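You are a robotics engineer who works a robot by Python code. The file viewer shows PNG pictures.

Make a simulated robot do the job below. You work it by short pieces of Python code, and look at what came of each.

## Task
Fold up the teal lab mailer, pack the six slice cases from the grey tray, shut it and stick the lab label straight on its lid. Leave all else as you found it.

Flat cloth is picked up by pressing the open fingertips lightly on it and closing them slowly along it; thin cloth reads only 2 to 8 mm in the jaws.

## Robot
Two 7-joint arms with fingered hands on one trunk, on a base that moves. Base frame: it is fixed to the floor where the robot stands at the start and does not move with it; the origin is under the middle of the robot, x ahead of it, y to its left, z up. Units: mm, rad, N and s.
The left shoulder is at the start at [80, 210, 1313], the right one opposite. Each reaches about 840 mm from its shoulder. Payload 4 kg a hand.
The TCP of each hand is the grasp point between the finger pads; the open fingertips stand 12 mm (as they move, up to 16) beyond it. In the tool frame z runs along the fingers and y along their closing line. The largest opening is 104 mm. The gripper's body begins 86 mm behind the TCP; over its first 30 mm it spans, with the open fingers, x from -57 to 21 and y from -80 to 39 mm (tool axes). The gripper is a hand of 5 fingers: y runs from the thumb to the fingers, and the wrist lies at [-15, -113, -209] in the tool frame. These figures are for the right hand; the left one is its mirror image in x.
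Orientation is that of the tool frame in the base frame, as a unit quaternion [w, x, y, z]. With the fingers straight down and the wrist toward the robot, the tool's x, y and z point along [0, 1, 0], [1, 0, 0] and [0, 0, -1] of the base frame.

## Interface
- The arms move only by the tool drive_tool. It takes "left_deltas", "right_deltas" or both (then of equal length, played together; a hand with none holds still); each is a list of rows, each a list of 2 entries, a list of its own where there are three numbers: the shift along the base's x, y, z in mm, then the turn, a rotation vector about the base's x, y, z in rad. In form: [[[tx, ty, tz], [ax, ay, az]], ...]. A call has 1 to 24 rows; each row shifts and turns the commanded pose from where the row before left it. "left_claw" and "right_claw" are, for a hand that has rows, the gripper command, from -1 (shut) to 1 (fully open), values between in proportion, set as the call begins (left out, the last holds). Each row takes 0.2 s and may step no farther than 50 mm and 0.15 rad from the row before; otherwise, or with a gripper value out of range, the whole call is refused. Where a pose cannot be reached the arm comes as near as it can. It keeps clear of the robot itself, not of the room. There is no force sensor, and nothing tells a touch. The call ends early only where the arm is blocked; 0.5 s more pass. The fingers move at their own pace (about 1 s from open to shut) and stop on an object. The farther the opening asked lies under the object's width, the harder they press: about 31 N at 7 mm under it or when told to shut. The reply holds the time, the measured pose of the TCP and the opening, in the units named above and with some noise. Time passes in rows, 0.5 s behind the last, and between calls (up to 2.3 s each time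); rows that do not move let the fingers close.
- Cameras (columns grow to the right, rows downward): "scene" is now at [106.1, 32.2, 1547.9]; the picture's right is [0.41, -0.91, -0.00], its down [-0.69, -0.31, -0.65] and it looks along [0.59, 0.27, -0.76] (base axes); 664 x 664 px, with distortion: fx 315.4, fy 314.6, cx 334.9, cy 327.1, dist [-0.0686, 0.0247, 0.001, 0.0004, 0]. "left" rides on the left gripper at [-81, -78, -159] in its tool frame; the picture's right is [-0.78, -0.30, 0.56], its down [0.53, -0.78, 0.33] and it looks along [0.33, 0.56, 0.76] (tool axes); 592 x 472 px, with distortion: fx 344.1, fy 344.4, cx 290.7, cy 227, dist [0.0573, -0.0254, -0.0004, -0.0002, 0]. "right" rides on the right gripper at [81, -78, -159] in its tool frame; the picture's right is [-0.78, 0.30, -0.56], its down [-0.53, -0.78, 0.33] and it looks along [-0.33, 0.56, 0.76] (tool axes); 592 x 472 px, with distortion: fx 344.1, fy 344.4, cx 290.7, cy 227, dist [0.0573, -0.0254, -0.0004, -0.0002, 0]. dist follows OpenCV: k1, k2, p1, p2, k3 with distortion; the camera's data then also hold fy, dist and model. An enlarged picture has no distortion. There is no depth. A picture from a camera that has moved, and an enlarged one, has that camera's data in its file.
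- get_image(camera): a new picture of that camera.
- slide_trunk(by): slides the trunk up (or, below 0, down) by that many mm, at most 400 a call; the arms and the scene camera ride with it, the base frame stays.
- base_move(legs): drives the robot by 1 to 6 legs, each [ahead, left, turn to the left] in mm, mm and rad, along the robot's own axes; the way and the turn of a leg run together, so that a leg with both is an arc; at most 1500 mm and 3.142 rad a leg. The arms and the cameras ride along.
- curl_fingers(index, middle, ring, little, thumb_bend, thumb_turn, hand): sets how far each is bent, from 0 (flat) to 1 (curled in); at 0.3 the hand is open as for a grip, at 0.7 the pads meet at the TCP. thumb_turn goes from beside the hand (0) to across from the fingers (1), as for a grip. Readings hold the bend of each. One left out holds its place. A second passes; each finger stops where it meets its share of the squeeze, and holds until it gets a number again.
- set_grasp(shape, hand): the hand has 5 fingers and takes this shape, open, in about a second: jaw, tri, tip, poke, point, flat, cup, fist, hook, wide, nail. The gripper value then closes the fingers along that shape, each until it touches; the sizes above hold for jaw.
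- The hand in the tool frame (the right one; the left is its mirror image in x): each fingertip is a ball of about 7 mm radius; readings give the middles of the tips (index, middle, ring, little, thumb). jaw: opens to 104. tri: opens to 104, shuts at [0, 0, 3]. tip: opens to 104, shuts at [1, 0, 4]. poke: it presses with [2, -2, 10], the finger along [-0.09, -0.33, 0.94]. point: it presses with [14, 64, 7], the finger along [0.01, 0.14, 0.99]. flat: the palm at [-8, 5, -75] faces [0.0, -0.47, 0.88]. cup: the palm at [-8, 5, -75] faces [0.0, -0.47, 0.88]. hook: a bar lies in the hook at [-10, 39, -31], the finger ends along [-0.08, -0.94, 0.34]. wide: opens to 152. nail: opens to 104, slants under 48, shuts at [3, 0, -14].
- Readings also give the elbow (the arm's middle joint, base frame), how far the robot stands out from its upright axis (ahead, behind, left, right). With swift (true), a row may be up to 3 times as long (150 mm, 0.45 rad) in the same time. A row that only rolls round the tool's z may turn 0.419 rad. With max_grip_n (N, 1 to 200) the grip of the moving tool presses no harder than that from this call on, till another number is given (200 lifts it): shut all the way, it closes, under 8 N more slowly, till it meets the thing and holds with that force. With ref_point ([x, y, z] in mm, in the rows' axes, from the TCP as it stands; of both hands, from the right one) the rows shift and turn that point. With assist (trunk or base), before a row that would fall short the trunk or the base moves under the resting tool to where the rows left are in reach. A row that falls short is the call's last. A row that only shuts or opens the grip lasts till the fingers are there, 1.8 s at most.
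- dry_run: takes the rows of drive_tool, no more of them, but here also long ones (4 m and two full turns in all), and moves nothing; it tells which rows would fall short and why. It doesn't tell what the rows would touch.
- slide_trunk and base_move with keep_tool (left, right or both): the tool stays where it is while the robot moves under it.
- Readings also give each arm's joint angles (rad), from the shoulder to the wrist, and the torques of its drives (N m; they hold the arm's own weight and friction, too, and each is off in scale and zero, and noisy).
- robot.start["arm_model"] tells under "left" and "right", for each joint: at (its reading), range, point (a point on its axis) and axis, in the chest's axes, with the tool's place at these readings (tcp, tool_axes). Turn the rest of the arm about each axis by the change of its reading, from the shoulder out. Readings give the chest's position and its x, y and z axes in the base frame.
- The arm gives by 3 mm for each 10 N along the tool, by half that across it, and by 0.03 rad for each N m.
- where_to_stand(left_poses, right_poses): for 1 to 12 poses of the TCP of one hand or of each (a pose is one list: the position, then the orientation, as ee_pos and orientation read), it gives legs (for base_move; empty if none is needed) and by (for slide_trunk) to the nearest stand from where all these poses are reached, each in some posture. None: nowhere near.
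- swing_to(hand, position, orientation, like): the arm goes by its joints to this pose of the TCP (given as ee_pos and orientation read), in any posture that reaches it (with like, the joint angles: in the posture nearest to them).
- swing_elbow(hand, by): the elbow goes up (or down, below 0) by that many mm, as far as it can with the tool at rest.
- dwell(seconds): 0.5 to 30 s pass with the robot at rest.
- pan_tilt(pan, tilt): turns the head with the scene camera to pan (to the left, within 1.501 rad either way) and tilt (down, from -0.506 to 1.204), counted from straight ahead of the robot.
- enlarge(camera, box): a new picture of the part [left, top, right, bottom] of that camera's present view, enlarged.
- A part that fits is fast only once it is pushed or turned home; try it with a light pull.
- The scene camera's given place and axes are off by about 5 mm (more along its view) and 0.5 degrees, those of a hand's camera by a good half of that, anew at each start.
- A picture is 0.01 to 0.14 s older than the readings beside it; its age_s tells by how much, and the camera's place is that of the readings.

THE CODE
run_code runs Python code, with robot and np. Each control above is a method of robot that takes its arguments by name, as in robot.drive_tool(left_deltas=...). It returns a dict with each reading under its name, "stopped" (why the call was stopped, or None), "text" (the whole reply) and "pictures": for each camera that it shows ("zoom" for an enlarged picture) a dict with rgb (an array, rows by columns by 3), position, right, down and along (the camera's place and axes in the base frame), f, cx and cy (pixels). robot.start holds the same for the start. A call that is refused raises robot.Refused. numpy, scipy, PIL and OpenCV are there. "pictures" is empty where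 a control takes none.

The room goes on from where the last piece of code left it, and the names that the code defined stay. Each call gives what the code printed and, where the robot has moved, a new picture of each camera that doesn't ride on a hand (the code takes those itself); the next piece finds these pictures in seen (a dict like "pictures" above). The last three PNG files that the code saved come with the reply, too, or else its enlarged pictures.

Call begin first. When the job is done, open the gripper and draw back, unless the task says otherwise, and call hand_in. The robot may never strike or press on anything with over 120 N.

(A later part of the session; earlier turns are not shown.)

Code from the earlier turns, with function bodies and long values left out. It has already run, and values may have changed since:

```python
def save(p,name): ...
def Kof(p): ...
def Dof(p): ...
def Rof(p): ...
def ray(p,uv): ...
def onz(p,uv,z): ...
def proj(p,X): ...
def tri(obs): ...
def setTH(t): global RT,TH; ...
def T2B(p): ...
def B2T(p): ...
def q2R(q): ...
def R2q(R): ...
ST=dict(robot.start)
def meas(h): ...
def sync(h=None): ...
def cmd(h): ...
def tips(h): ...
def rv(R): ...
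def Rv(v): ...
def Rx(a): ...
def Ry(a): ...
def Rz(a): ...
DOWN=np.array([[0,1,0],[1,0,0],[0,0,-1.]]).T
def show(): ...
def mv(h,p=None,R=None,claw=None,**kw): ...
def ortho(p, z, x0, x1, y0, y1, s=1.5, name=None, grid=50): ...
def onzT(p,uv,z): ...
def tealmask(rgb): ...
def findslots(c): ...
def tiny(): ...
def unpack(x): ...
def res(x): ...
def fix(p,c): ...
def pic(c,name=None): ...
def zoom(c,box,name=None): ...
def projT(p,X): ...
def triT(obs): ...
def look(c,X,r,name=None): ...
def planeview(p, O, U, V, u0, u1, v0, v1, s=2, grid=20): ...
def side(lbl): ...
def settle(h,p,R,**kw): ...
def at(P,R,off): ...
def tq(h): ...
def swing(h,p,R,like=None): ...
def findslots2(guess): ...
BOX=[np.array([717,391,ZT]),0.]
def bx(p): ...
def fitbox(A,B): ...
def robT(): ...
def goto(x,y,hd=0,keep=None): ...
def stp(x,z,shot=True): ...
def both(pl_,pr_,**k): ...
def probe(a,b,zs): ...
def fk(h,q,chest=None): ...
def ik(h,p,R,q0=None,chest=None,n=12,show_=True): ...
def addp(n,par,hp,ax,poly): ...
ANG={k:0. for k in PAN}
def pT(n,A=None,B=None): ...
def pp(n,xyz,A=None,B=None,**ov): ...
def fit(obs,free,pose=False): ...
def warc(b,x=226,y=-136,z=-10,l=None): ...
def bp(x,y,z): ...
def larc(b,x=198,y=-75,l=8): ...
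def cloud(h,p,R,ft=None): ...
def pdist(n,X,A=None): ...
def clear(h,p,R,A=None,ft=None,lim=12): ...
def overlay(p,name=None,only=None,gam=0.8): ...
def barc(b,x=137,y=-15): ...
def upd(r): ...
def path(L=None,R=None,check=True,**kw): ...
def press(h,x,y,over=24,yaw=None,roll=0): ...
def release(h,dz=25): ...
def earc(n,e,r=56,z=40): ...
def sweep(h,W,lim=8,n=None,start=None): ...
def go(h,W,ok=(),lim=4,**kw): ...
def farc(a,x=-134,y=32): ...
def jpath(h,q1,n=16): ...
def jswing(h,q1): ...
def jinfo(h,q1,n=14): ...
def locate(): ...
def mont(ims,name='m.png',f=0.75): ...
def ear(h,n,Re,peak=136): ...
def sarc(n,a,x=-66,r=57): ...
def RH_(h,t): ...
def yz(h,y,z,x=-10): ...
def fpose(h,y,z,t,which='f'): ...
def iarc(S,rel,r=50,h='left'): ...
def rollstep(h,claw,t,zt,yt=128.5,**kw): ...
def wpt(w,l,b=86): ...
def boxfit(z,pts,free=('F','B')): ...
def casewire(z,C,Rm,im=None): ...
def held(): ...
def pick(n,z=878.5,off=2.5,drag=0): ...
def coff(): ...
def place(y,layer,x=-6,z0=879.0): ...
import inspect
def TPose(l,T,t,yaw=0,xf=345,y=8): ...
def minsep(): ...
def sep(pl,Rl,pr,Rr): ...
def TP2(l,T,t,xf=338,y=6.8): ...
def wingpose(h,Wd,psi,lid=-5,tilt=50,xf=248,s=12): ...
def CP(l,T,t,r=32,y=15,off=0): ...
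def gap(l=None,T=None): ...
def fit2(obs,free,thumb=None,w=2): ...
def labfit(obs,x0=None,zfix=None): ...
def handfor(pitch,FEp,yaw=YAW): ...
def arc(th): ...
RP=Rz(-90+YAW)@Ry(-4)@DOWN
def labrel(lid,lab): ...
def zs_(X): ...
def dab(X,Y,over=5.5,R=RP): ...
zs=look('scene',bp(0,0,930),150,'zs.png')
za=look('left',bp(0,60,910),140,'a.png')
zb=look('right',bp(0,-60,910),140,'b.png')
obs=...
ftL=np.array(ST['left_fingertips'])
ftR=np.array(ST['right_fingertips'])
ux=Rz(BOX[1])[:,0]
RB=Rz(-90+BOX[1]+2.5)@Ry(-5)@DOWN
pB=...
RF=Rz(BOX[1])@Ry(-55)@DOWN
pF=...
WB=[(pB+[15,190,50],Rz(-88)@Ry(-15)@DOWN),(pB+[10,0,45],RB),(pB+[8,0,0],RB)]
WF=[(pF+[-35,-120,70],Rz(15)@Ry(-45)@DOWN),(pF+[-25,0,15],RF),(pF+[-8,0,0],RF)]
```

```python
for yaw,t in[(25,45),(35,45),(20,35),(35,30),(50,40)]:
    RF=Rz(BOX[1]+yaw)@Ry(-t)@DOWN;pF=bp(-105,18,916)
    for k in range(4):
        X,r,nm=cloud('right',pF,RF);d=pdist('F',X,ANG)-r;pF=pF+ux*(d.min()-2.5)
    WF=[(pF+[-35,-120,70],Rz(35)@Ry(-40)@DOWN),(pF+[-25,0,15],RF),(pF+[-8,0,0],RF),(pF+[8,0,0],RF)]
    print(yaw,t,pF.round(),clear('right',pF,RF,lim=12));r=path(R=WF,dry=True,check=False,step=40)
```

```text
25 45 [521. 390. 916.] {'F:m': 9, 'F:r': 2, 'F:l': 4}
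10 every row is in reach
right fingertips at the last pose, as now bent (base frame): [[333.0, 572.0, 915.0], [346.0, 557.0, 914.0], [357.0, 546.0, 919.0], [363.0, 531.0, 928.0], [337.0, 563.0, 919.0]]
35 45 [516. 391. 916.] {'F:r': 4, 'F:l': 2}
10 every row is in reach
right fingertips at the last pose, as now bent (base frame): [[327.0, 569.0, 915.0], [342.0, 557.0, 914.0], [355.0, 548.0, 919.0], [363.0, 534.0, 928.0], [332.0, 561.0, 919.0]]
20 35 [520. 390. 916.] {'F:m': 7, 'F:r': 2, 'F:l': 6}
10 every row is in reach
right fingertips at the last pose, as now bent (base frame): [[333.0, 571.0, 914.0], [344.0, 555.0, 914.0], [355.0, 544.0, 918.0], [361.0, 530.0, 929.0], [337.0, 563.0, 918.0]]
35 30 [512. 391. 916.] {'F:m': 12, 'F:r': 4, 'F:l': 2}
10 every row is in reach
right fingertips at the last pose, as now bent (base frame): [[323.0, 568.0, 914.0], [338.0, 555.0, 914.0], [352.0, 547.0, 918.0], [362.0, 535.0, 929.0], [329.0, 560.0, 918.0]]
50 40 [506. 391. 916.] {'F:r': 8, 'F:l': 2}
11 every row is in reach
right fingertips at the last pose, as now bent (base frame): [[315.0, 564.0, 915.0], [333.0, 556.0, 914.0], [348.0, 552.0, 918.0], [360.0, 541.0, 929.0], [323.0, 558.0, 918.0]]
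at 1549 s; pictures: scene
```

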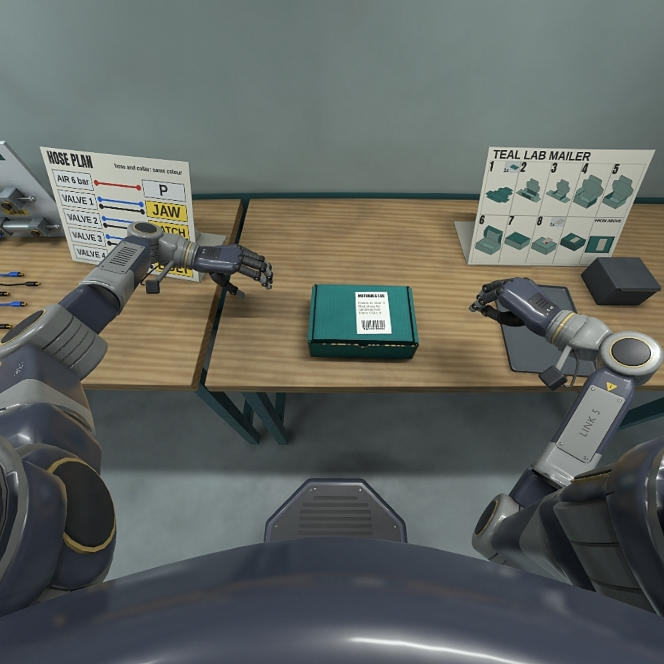

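```python
RF=Rz(BOX[1]+25)@Ry(-45)@DOWN;pF=bp(-105,46,915)
for k in range(4):
    X,r,nm=cloud('right',pF,RF);d=pdist('F',X,ANG)-r;pF=pF+ux*(d.min()-2.5)
WF=[(pF+[-35,-140,70],Rz(35)@Ry(-40)@DOWN),(pF+[-25,0,15],RF),(pF+[-6,0,0],RF)]
go('right',WF,step=25);settle('right',pF,RF,step=3)
go('left',WB,step=25);settle('left',pB,RB,step=3);show()
zs0=look('scene',bp(0,0,930),150)
path(L=[(pB-ux*6,RB)],R=[(pF+ux*5,RF)],step=2,quiet=True);show()
path(L=[(pB-ux*11,RB)],R=[(pF+ux*8,RF)],step=2,quiet=True);show()
zs=look('scene',bp(0,0,930),150);mont([zs0['rgb'],zs['rgb']],f=0.9);a=pic('left','a.png');b=pic('right','b.png')
```

```text
left pos [726.1 381.9 925.4] err [0. 0. 0.] rot err [0. 0. 0.] w 68.4 q [-0.04  1.25 -1.48  0.37  2.13 -1.09 -1.42]
right pos [523.  417.7 915.3] err [0.4 0.3 0.9] rot err [0.001 0.001 0.001] w 0.1 q [ 1.3  -0.99 -0.56  1.78 -1.92  1.04  0.93]
left pos [723.6 384.8 924.4] err [ 2.1  2.6 -0.6] rot err [-0.002 -0.008 -0.004] w 68.4 q [-0.    1.26 -1.55  0.43  2.17 -1.06 -1.41]
right pos [525.4 416.9 916.2] err [-1.5 -1.3  1.2] rot err [ 0.    -0.001  0.002] w 0.1 q [ 1.3  -0.98 -0.57  1.78 -1.94  1.04  0.95]
left pos [717.6 383.1 925.6] err [1.2 0.8 0.6] rot err [-0.002 -0.006 -0.002] w 55.3 q [ 0.02  1.26 -1.55  0.48  2.16 -1.04 -1.38]
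right pos [528.4 416.6 916.4] err [-1.4 -1.6  1.4] rot err [ 0.    -0.001  0.002] w 0.1 q [ 1.28 -0.97 -0.59  1.78 -1.93  1.01  0.96]
at 1561 s; pictures: scene, m.png, a.png, b.png
```

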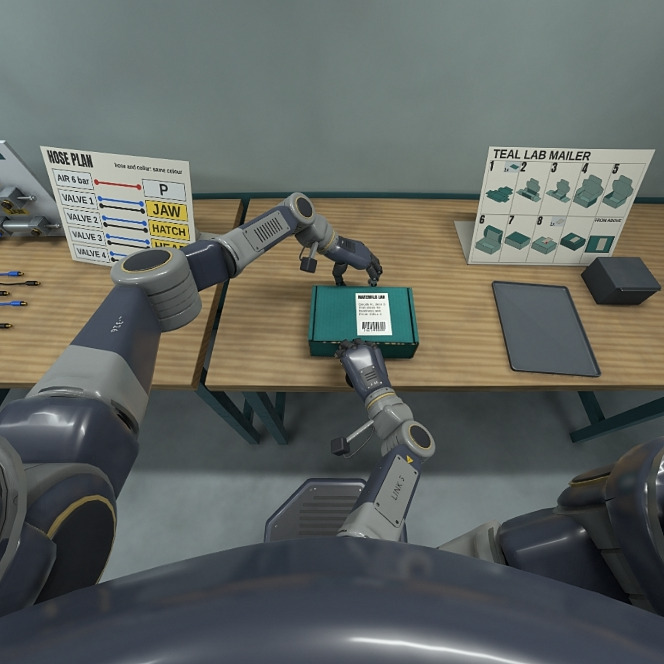

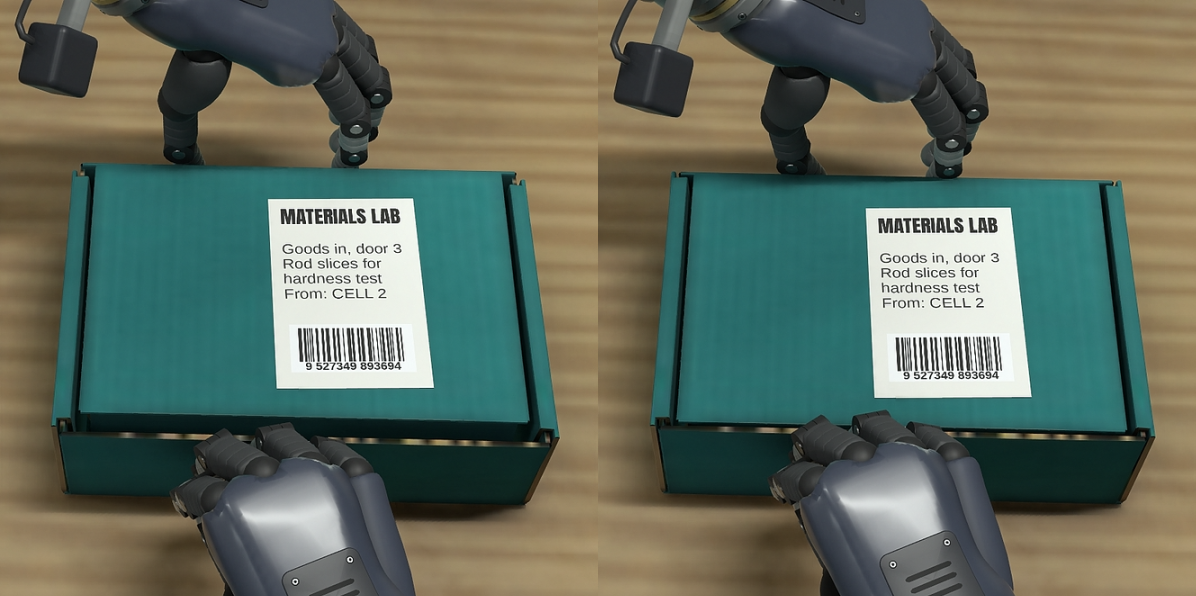

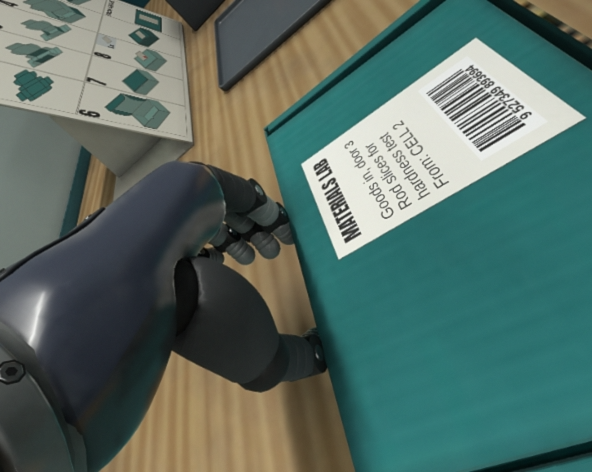

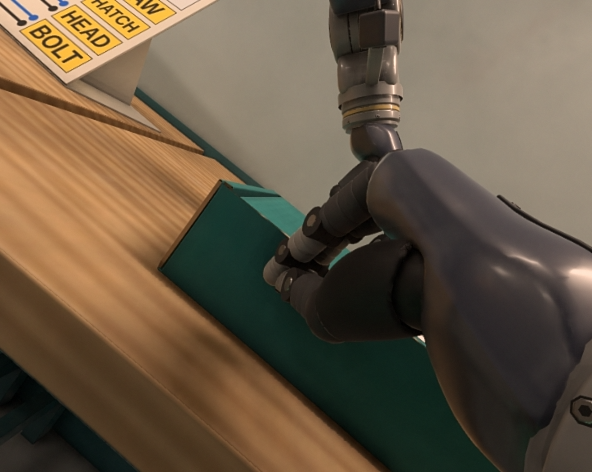

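```python
path(L=[(pB-ux*13,RB)],R=[(pF+ux*11,RF)],step=2,quiet=True);show()
zs0=look('scene',bp(0,0,930),150)
path(L=[(pB-ux*5,RB),(pB+ux*6,RB)],R=[(pF+ux*3,RF),(pF-ux*10,RF)],step=3,quiet=True)
path(L=[(pB+[10,0,50],RB),(pB+[5,190,55],Rz(-88)@Ry(-15)@DOWN),(np.array([680,620,965.]),Rz(-92)@Ry(-30)@DOWN)],step=25,quiet=True)
path(R=[(pF+[-25,0,15],RF),(pF+[-35,-140,70],Rz(35)@Ry(-40)@DOWN),(np.array([560,150,1030.]),Rz(35)@Ry(-35)@DOWN)],step=25,quiet=True)
zs=look('scene',bp(0,0,930),150,'zs.png');za=look('left',bp(0,60,910),140,'a.png');zb=look('right',bp(0,-60,910),140,'b.png')
```

```text
left pos [714.9 384.5 924. ] err [ 0.4  2.1 -1. ] rot err [-0.002 -0.008  0.   ] w 64.0 q [ 0.04  1.26 -1.56  0.51  2.15 -1.03 -1.37]
right pos [531.9 417.2 916. ] err [-1.  -0.9  1. ] rot err [-0.002 -0.001 -0.001] w 0.1 q [ 1.29 -0.96 -0.6   1.78 -1.93  1.01  0.97]
at 1572 s; pictures: scene, zs.png, a.png, b.png
```

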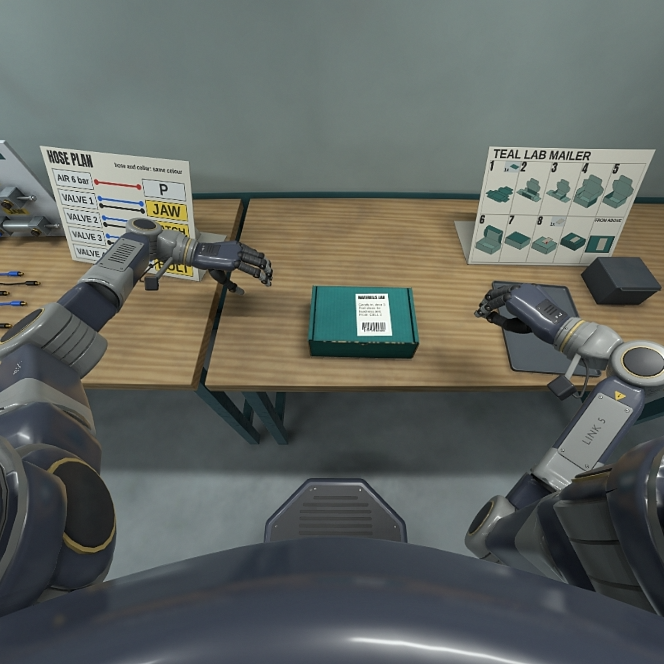

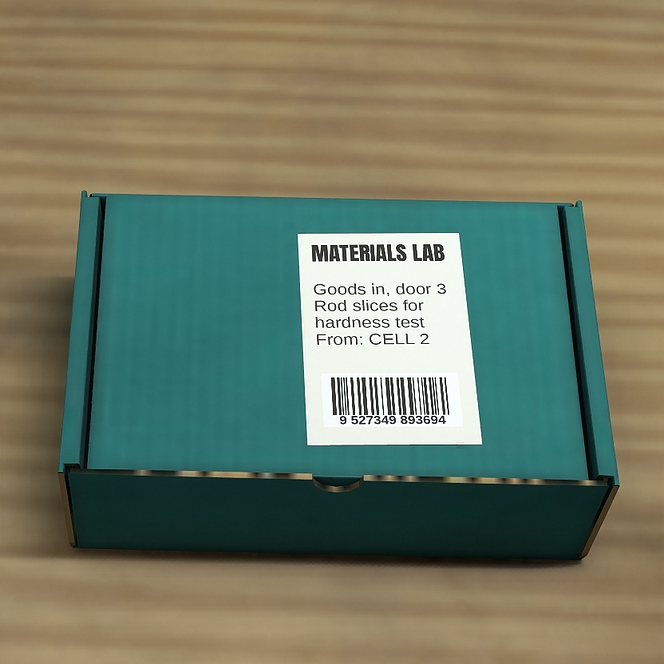

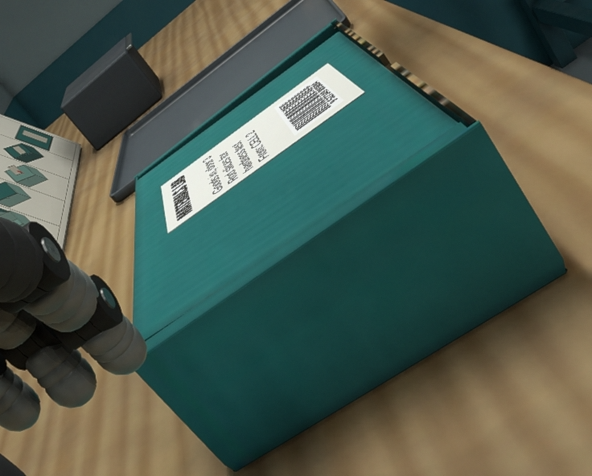

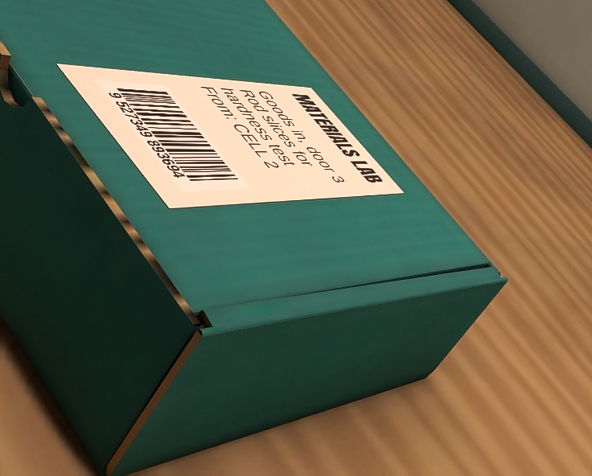

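```python
mv('left',np.array([600,660,1070.]),Rz(-60)@Ry(-25)@DOWN,claw=1,quiet=True)
goto(60,-180)
s=pic('scene','s.png');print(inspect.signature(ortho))
zs=look('scene',np.array([640,-90,875.]),230)
o=ortho(zs,874,470,840,-240,70,2,'o.png',True) if True else None;show()
```

```text
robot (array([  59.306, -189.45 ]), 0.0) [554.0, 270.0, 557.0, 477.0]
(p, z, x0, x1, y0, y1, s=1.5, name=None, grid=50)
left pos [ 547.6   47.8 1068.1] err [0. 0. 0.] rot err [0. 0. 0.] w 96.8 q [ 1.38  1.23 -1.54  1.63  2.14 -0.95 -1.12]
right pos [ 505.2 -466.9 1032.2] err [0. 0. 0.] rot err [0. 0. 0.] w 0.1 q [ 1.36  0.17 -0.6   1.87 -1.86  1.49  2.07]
at 1578 s; pictures: scene, s.png, o.png
```

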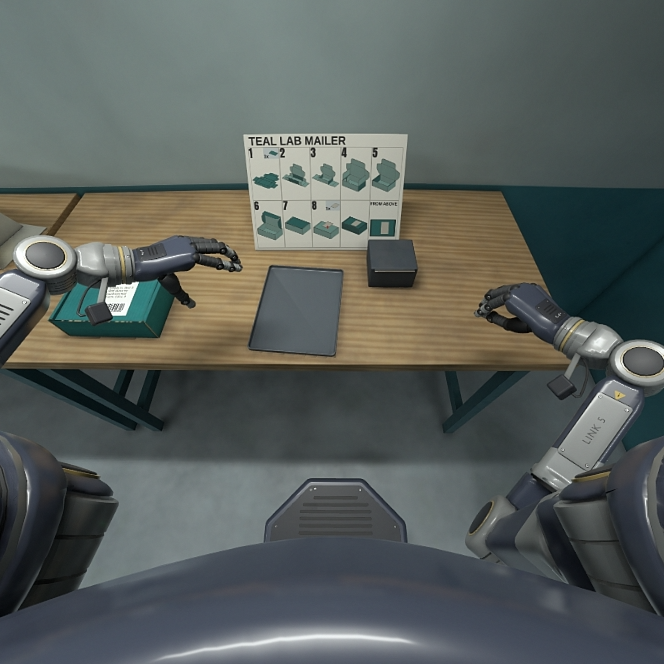

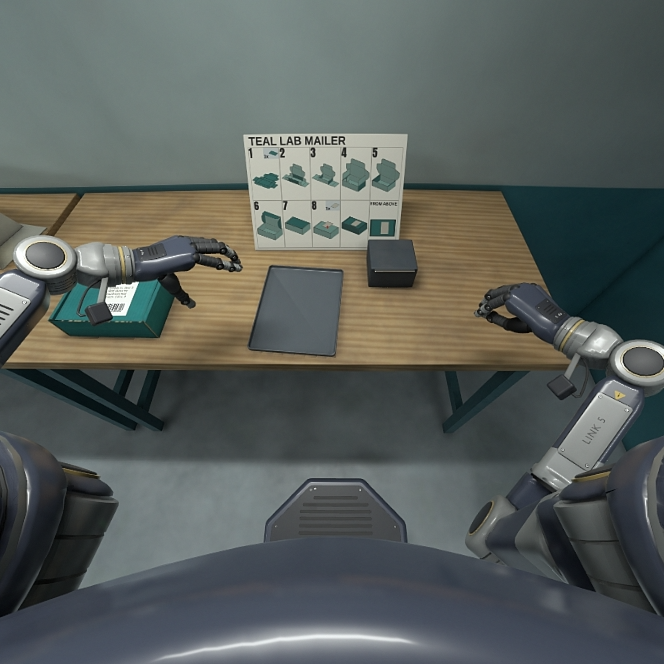

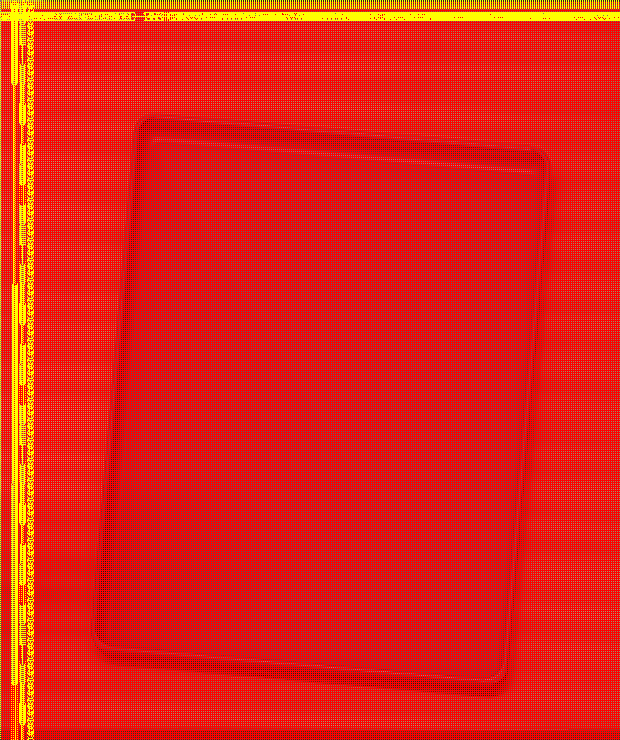

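```python
ortho(zs,874,470,860,-420,70,1.6,'o.png',50)
p0_=robot.start['pictures']['scene'];print([k for k in p0_]);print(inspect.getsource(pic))
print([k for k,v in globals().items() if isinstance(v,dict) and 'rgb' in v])
```

```text
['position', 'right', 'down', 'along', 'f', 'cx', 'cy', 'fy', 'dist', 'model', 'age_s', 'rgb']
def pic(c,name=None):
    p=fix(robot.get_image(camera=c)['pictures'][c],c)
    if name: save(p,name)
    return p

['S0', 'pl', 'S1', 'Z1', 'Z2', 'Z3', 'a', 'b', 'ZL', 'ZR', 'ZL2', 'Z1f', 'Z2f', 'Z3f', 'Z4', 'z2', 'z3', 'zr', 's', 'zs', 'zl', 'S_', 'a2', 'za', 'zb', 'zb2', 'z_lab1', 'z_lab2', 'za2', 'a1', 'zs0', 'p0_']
at 1578 s; pictures: o.png
```

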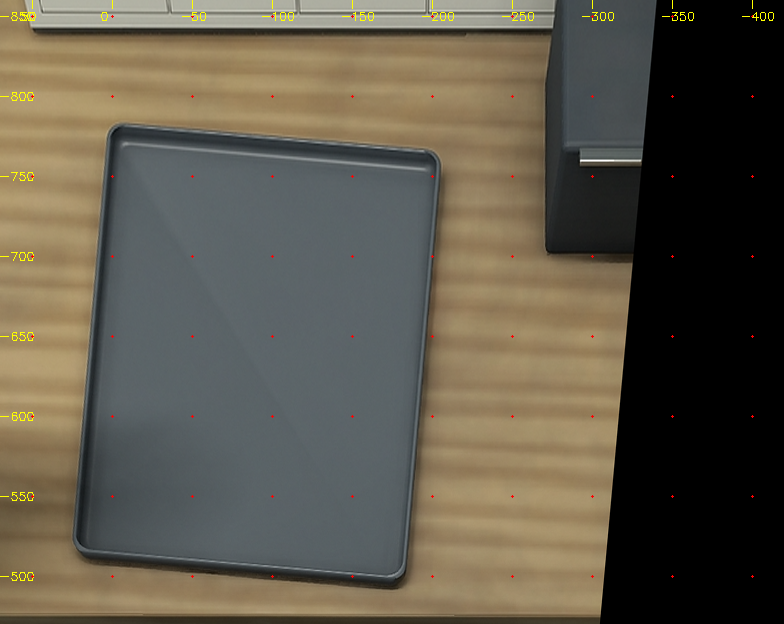

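```python
import copy
try:
    st=fix(copy.deepcopy(p0_),'scene')
except Exception as e: print(e);st=p0_
ortho(st,874,470,860,-420,70,1.6,'o0.png',50)
save(st,'st.png')
for k in('S0','S1','Z1f','Z2f','Z3f','Z4'): print(k,B2T(globals()[k]['position']).round(),round(globals()[k]['f']))
```

```text
S0 [ 110.  -12. 1548.] 315
S1 [ 225.  342. 1537.] 315
Z1f [ 223.  342. 1543.] 913
Z2f [ 223.  342. 1543.] 1883
Z3f [ 223.  342. 1543.] 1873
Z4 [ 224.  342. 1543.] 1634
at 1578 s; pictures: o0.png, st.png
```

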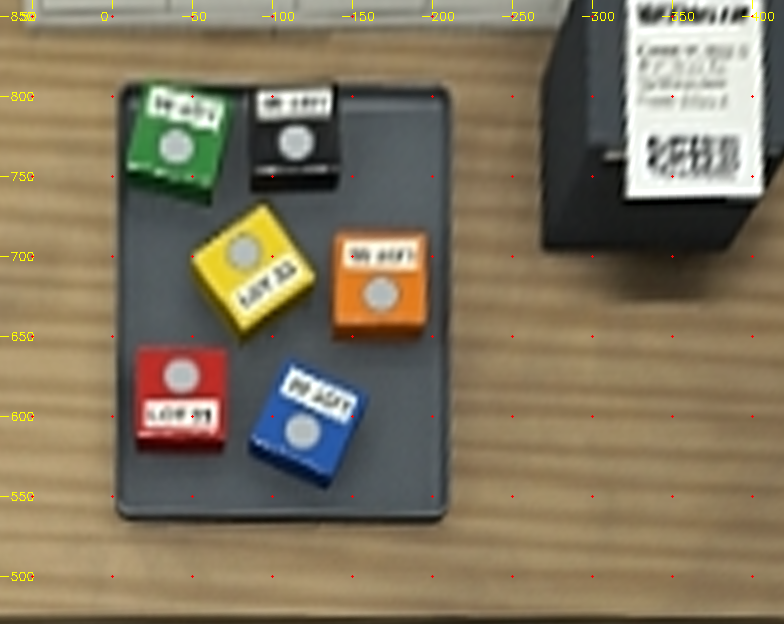

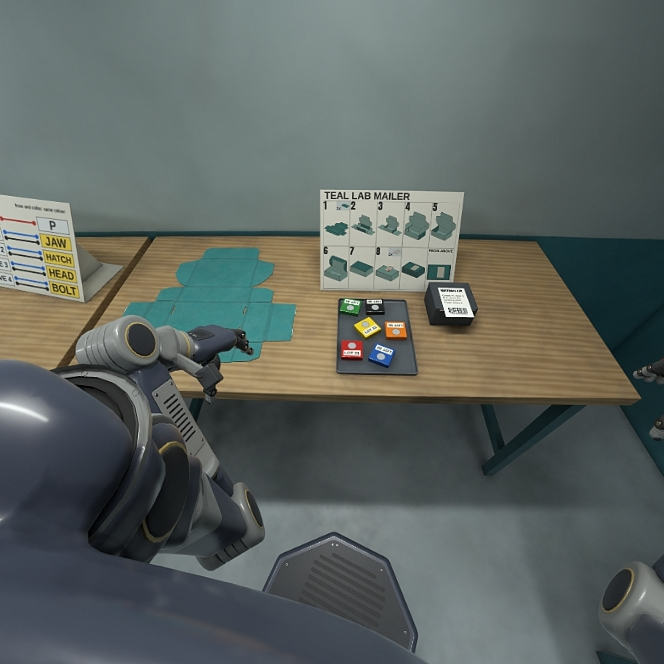

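```python
RTy=Rz(-60)@Ry(-1)@DOWN
c0=np.array([640,-90,0.]);c1=np.array([673.5,-107,0.]);pT0=np.array([630,-92,875.5])
path(L=[(pT0+[0,40,80],RTy),(pT0+[0,0,25],RTy),(pT0+[0,0,8],RTy)],step=25,quiet=True);settle('left',pT0+[0,0,8],RTy)
print(tips('left').round(1))
mv('left',pT0+[0,0,-7],RTy,step=4,quiet=True);print(tips('left').round(1),(meas('left')[0]-cmd('left')[0]).round(1))
pT1=c1+Rz(5)@(pT0-c0)+[2,-1,-7]
mv('left',pT1,Rz(5)@RTy,step=4,quiet=True);print(tips('left').round(1),(meas('left')[0]-cmd('left')[0]).round(1))
zs=look('scene',np.array([660,-100,875.]),240)
ortho(zs,874,470,860,-420,70,1.6,'o.png',50)
```

```text
[[ 654.  -144.9  880.6]
 [ 670.  -138.1  879.8]
 [ 685.3 -130.5  884. ]
 [ 696.7 -119.7  902.5]
 [ 601.   -41.8  880.4]]
[[ 656.2 -146.   872.7]
 [ 672.3 -139.3  871.9]
 [ 687.6 -131.8  876.1]
 [ 698.9 -120.9  894.7]
 [ 602.2  -42.7  871.5]] [ 3.  -1.6  5.7]
[[ 694.4 -160.4  872.7]
 [ 709.8 -153.7  871.7]
 [ 724.5 -143.7  876.1]
 [ 735.  -131.9  894.7]
 [ 634.4  -64.2  870.7]] [1.3 0.7 5.9]
at 1589 s; pictures: scene, o.png
```

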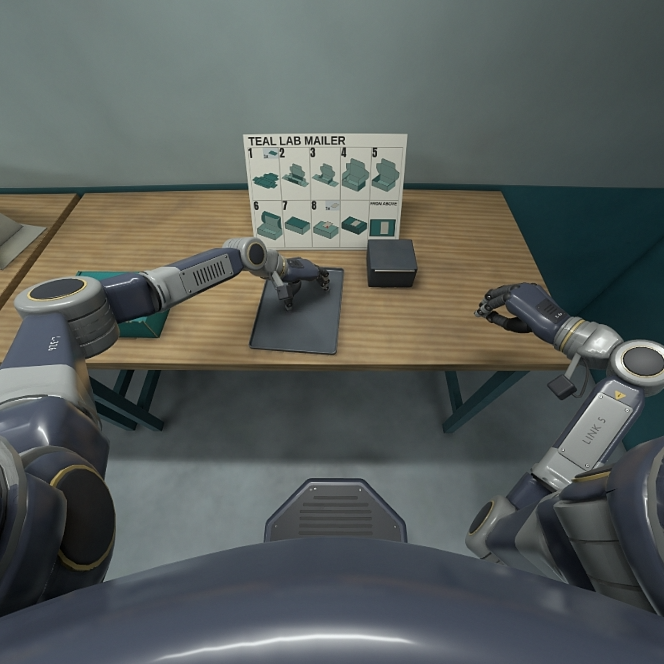

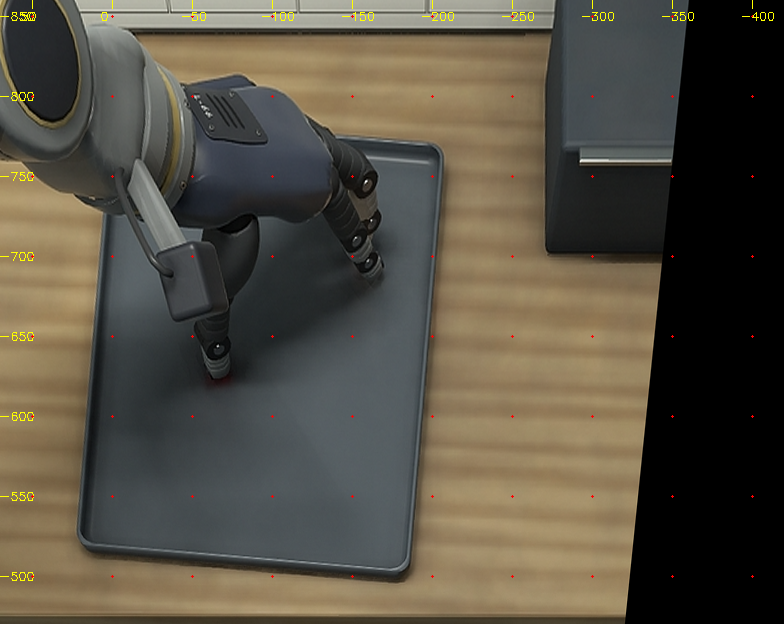

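```python
p,R=cmd('left');mv('left',p+[0,0,45],R,step=15,quiet=True)
RTy=Rz(-87)@DOWN
mv('left',np.array([486,-95,925.]),RTy,step=25,quiet=True)
upd(robot.set_grasp(shape='tip',hand='left'));sync('left')
ftL=np.array(ST['left_fingertips']);print(ftL)
d=ftL[0]-ftL[4];yw=-90-np.degrees(np.arctan2(d[0],d[1]));tl=np.degrees(np.arctan2(d[2],d[1]));print(yw,tl)
RTy=Rz(yw)@Ry(-tl)@DOWN;mid=(ftL[0]+ftL[4])/2
def TPs(x,y,z,R): return at([x,y,z],R,mid),R
settle('left',*TPs(487,-98,885,RTy));settle('left',*TPs(487,-98,870.5,RTy),step=5);print(tips('left').round(1))
mv('left',*TPs(532,-101,870.5,RTy),step=4,quiet=True);print(tips('left').round(1),(meas('left')[0]-cmd('left')[0]).round(1))
path(L=[TPs(522,-101,872,RTy),TPs(520,-101,925,RTy),TPs(560,40,940,Rz(-30)@DOWN)],step=20,quiet=True)
zs=look('scene',np.array([660,-100,875.]),240)
ortho(zs,874,470,860,-420,70,1.6,'o.png',50)
```

```text
[[ -1.6  56.7   3.1]
 [  9.3  -3.6 -42.1]
 [ 24.5  -7.  -53.6]
 [ 36.2  -9.6 -56.9]
 [  0.2 -59.3   1.7]]
-89.11099890734302 0.6914672155090614
[[ 489.  -154.1  869.3]
 [ 497.4  -94.8  919.2]
 [ 512.8  -91.7  927. ]
 [ 524.   -90.2  933.4]
 [ 487.1  -40.5  870.6]]
[[ 534.3 -163.8  871.5]
 [ 542.3  -97.2  918.9]
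 [ 557.6  -94.1  926.8]
 [ 568.8  -92.7  933.3]
 [ 532.6  -42.7  870.3]] [ 0.5  0.2 -0.4]
at 1605 s; pictures: scene, o.png
```

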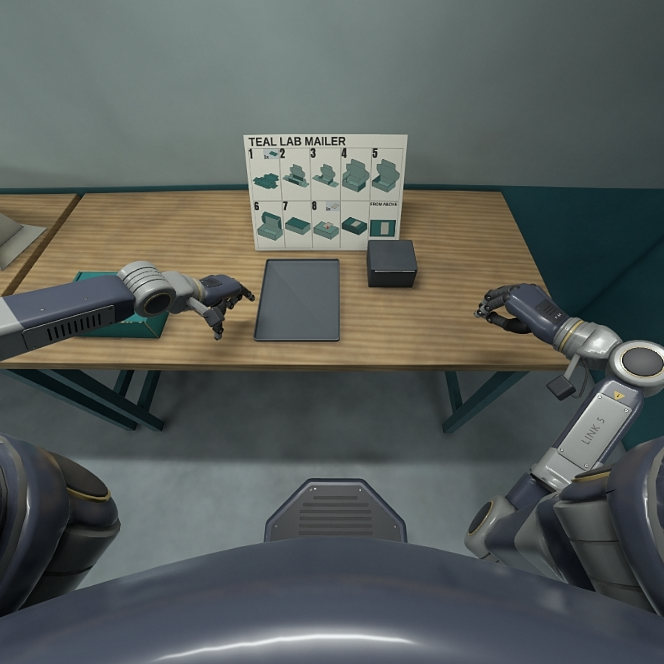

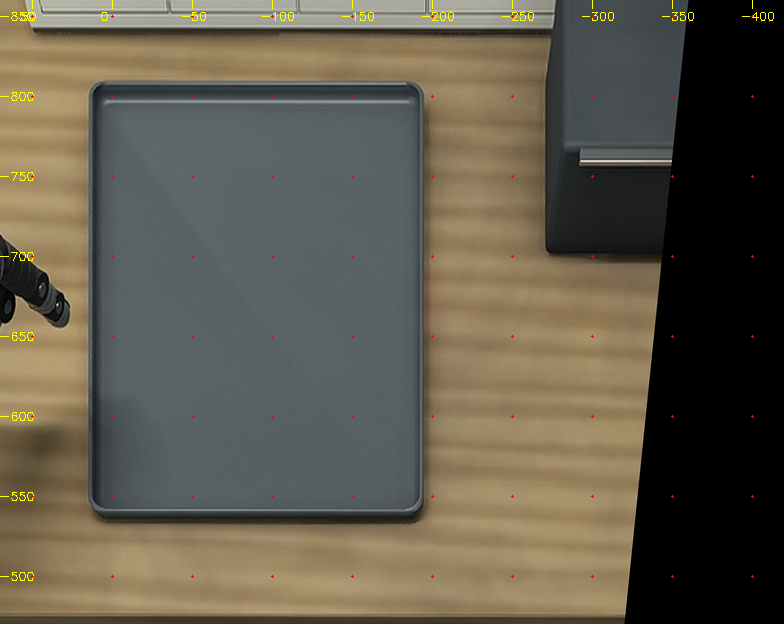

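```python
R0y=Rz(yw+90)@Ry(-tl)@DOWN
path(L=[TPs(640,42,925,R0y),TPs(672,36,890,R0y)],step=20,quiet=True);settle('left',*TPs(672,34,870.5,R0y),step=5);print(tips('left').round(1)[[0,4]])
mv('left',*TPs(672,4.5,870.5,R0y),step=4,quiet=True);print(tips('left').round(1)[[0,4]])
path(L=[TPs(672,16,873,R0y),TPs(660,25,940,R0y),(np.array([520,90,1070.]),Rz(-45)@Ry(-25)@DOWN)],step=20,quiet=True)
upd(robot.set_grasp(shape='jaw',hand='left'));sync('left')
zs=look('scene',np.array([660,-100,875.]),240)
ortho(zs,874,470,860,-420,70,1.6,'o.png',50)
```

```text
[[731.8  36.2 871.5]
 [614.1  34.6 870.3]]
[[730.3   4.8 872.4]
 [611.7   2.7 871.1]]
at 1617 s; pictures: scene, o.png
```

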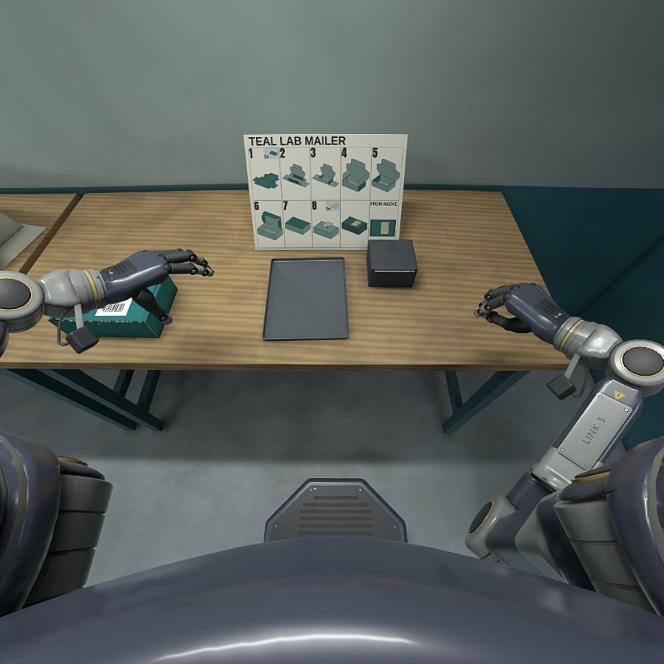

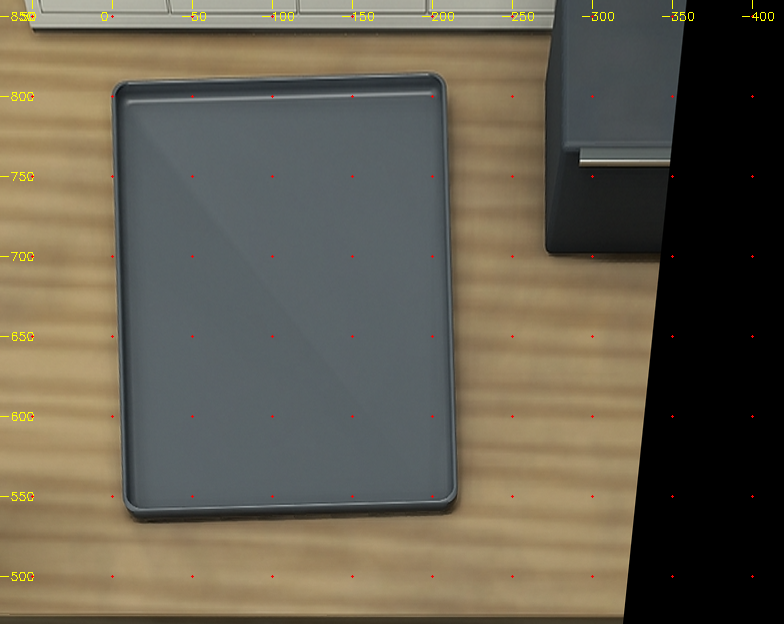

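```python
upd(robot.set_grasp(shape='jaw',hand='right'));sync('right')
goto(-60,380)
upd(robot.pan_tilt(pan=0,tilt=0.85));upd(robot.dwell(seconds=5));show()
zs=look('scene',np.array([631,369,925.]),150,'zs.png');za=look('left',np.array([631,369,915.]),170,'a.png');zb=look('right',np.array([631,369,915.]),170,'b.png')
```

```text
robot (array([-57.682, 388.967]), -0.0040000000000000036) [530.0, 270.0, 562.0, 475.0]
left pos [ 406.1  657.1 1070.6] err [ 0.1 -1.8  1. ] rot err [0. 0. 0.] w 100.5 q [ 1.63  1.29 -1.65  1.82  2.09 -0.75 -0.96]
right pos [ 387.5  102.4 1031.9] err [ 0.7 -0.3 -0.9] rot err [0. 0. 0.] w 96.7 q [ 1.35  0.17 -0.6   1.87 -1.86  1.49  2.07]
at 1630 s; pictures: scene, zs.png, a.png, b.png
```

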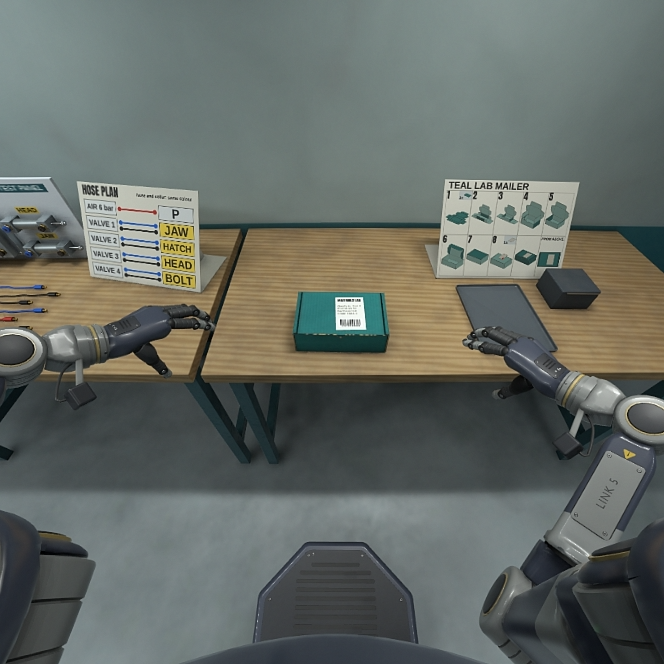

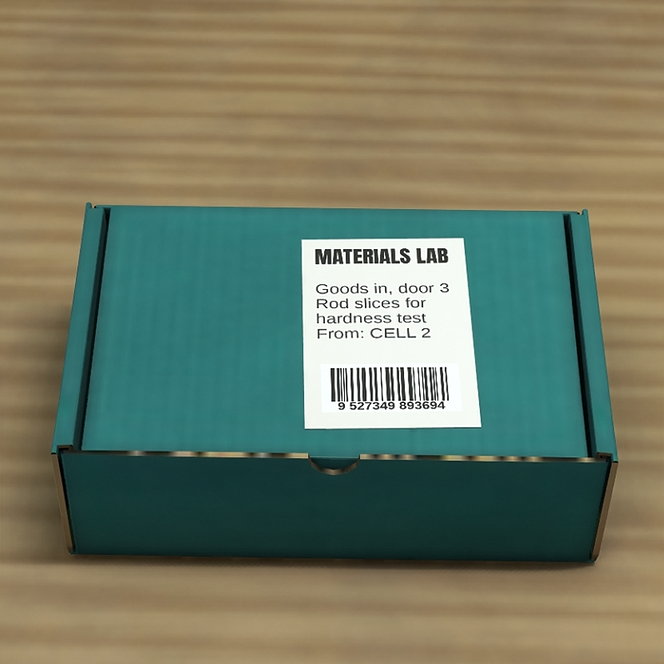

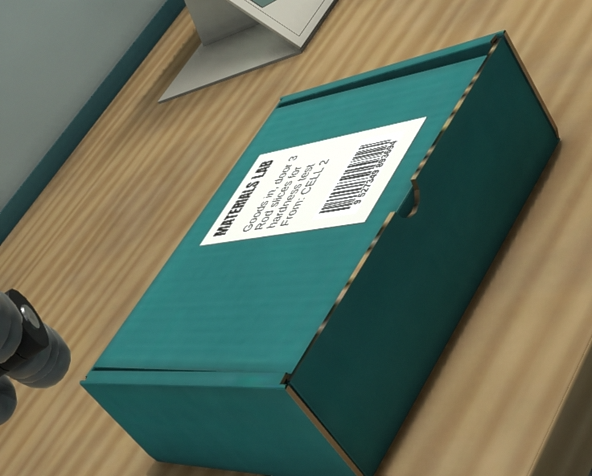

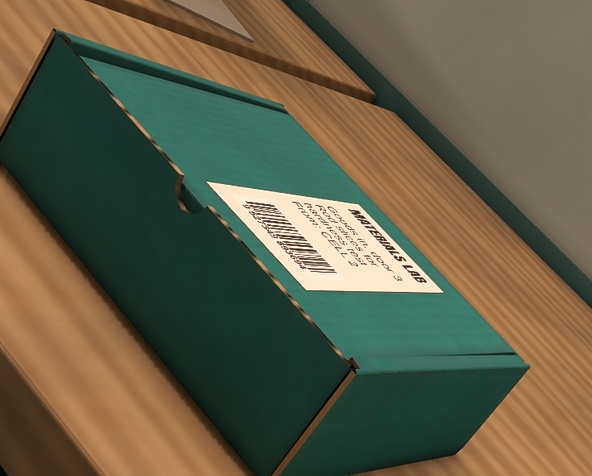

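Request:
hand_in()

```text
Handed in.
```

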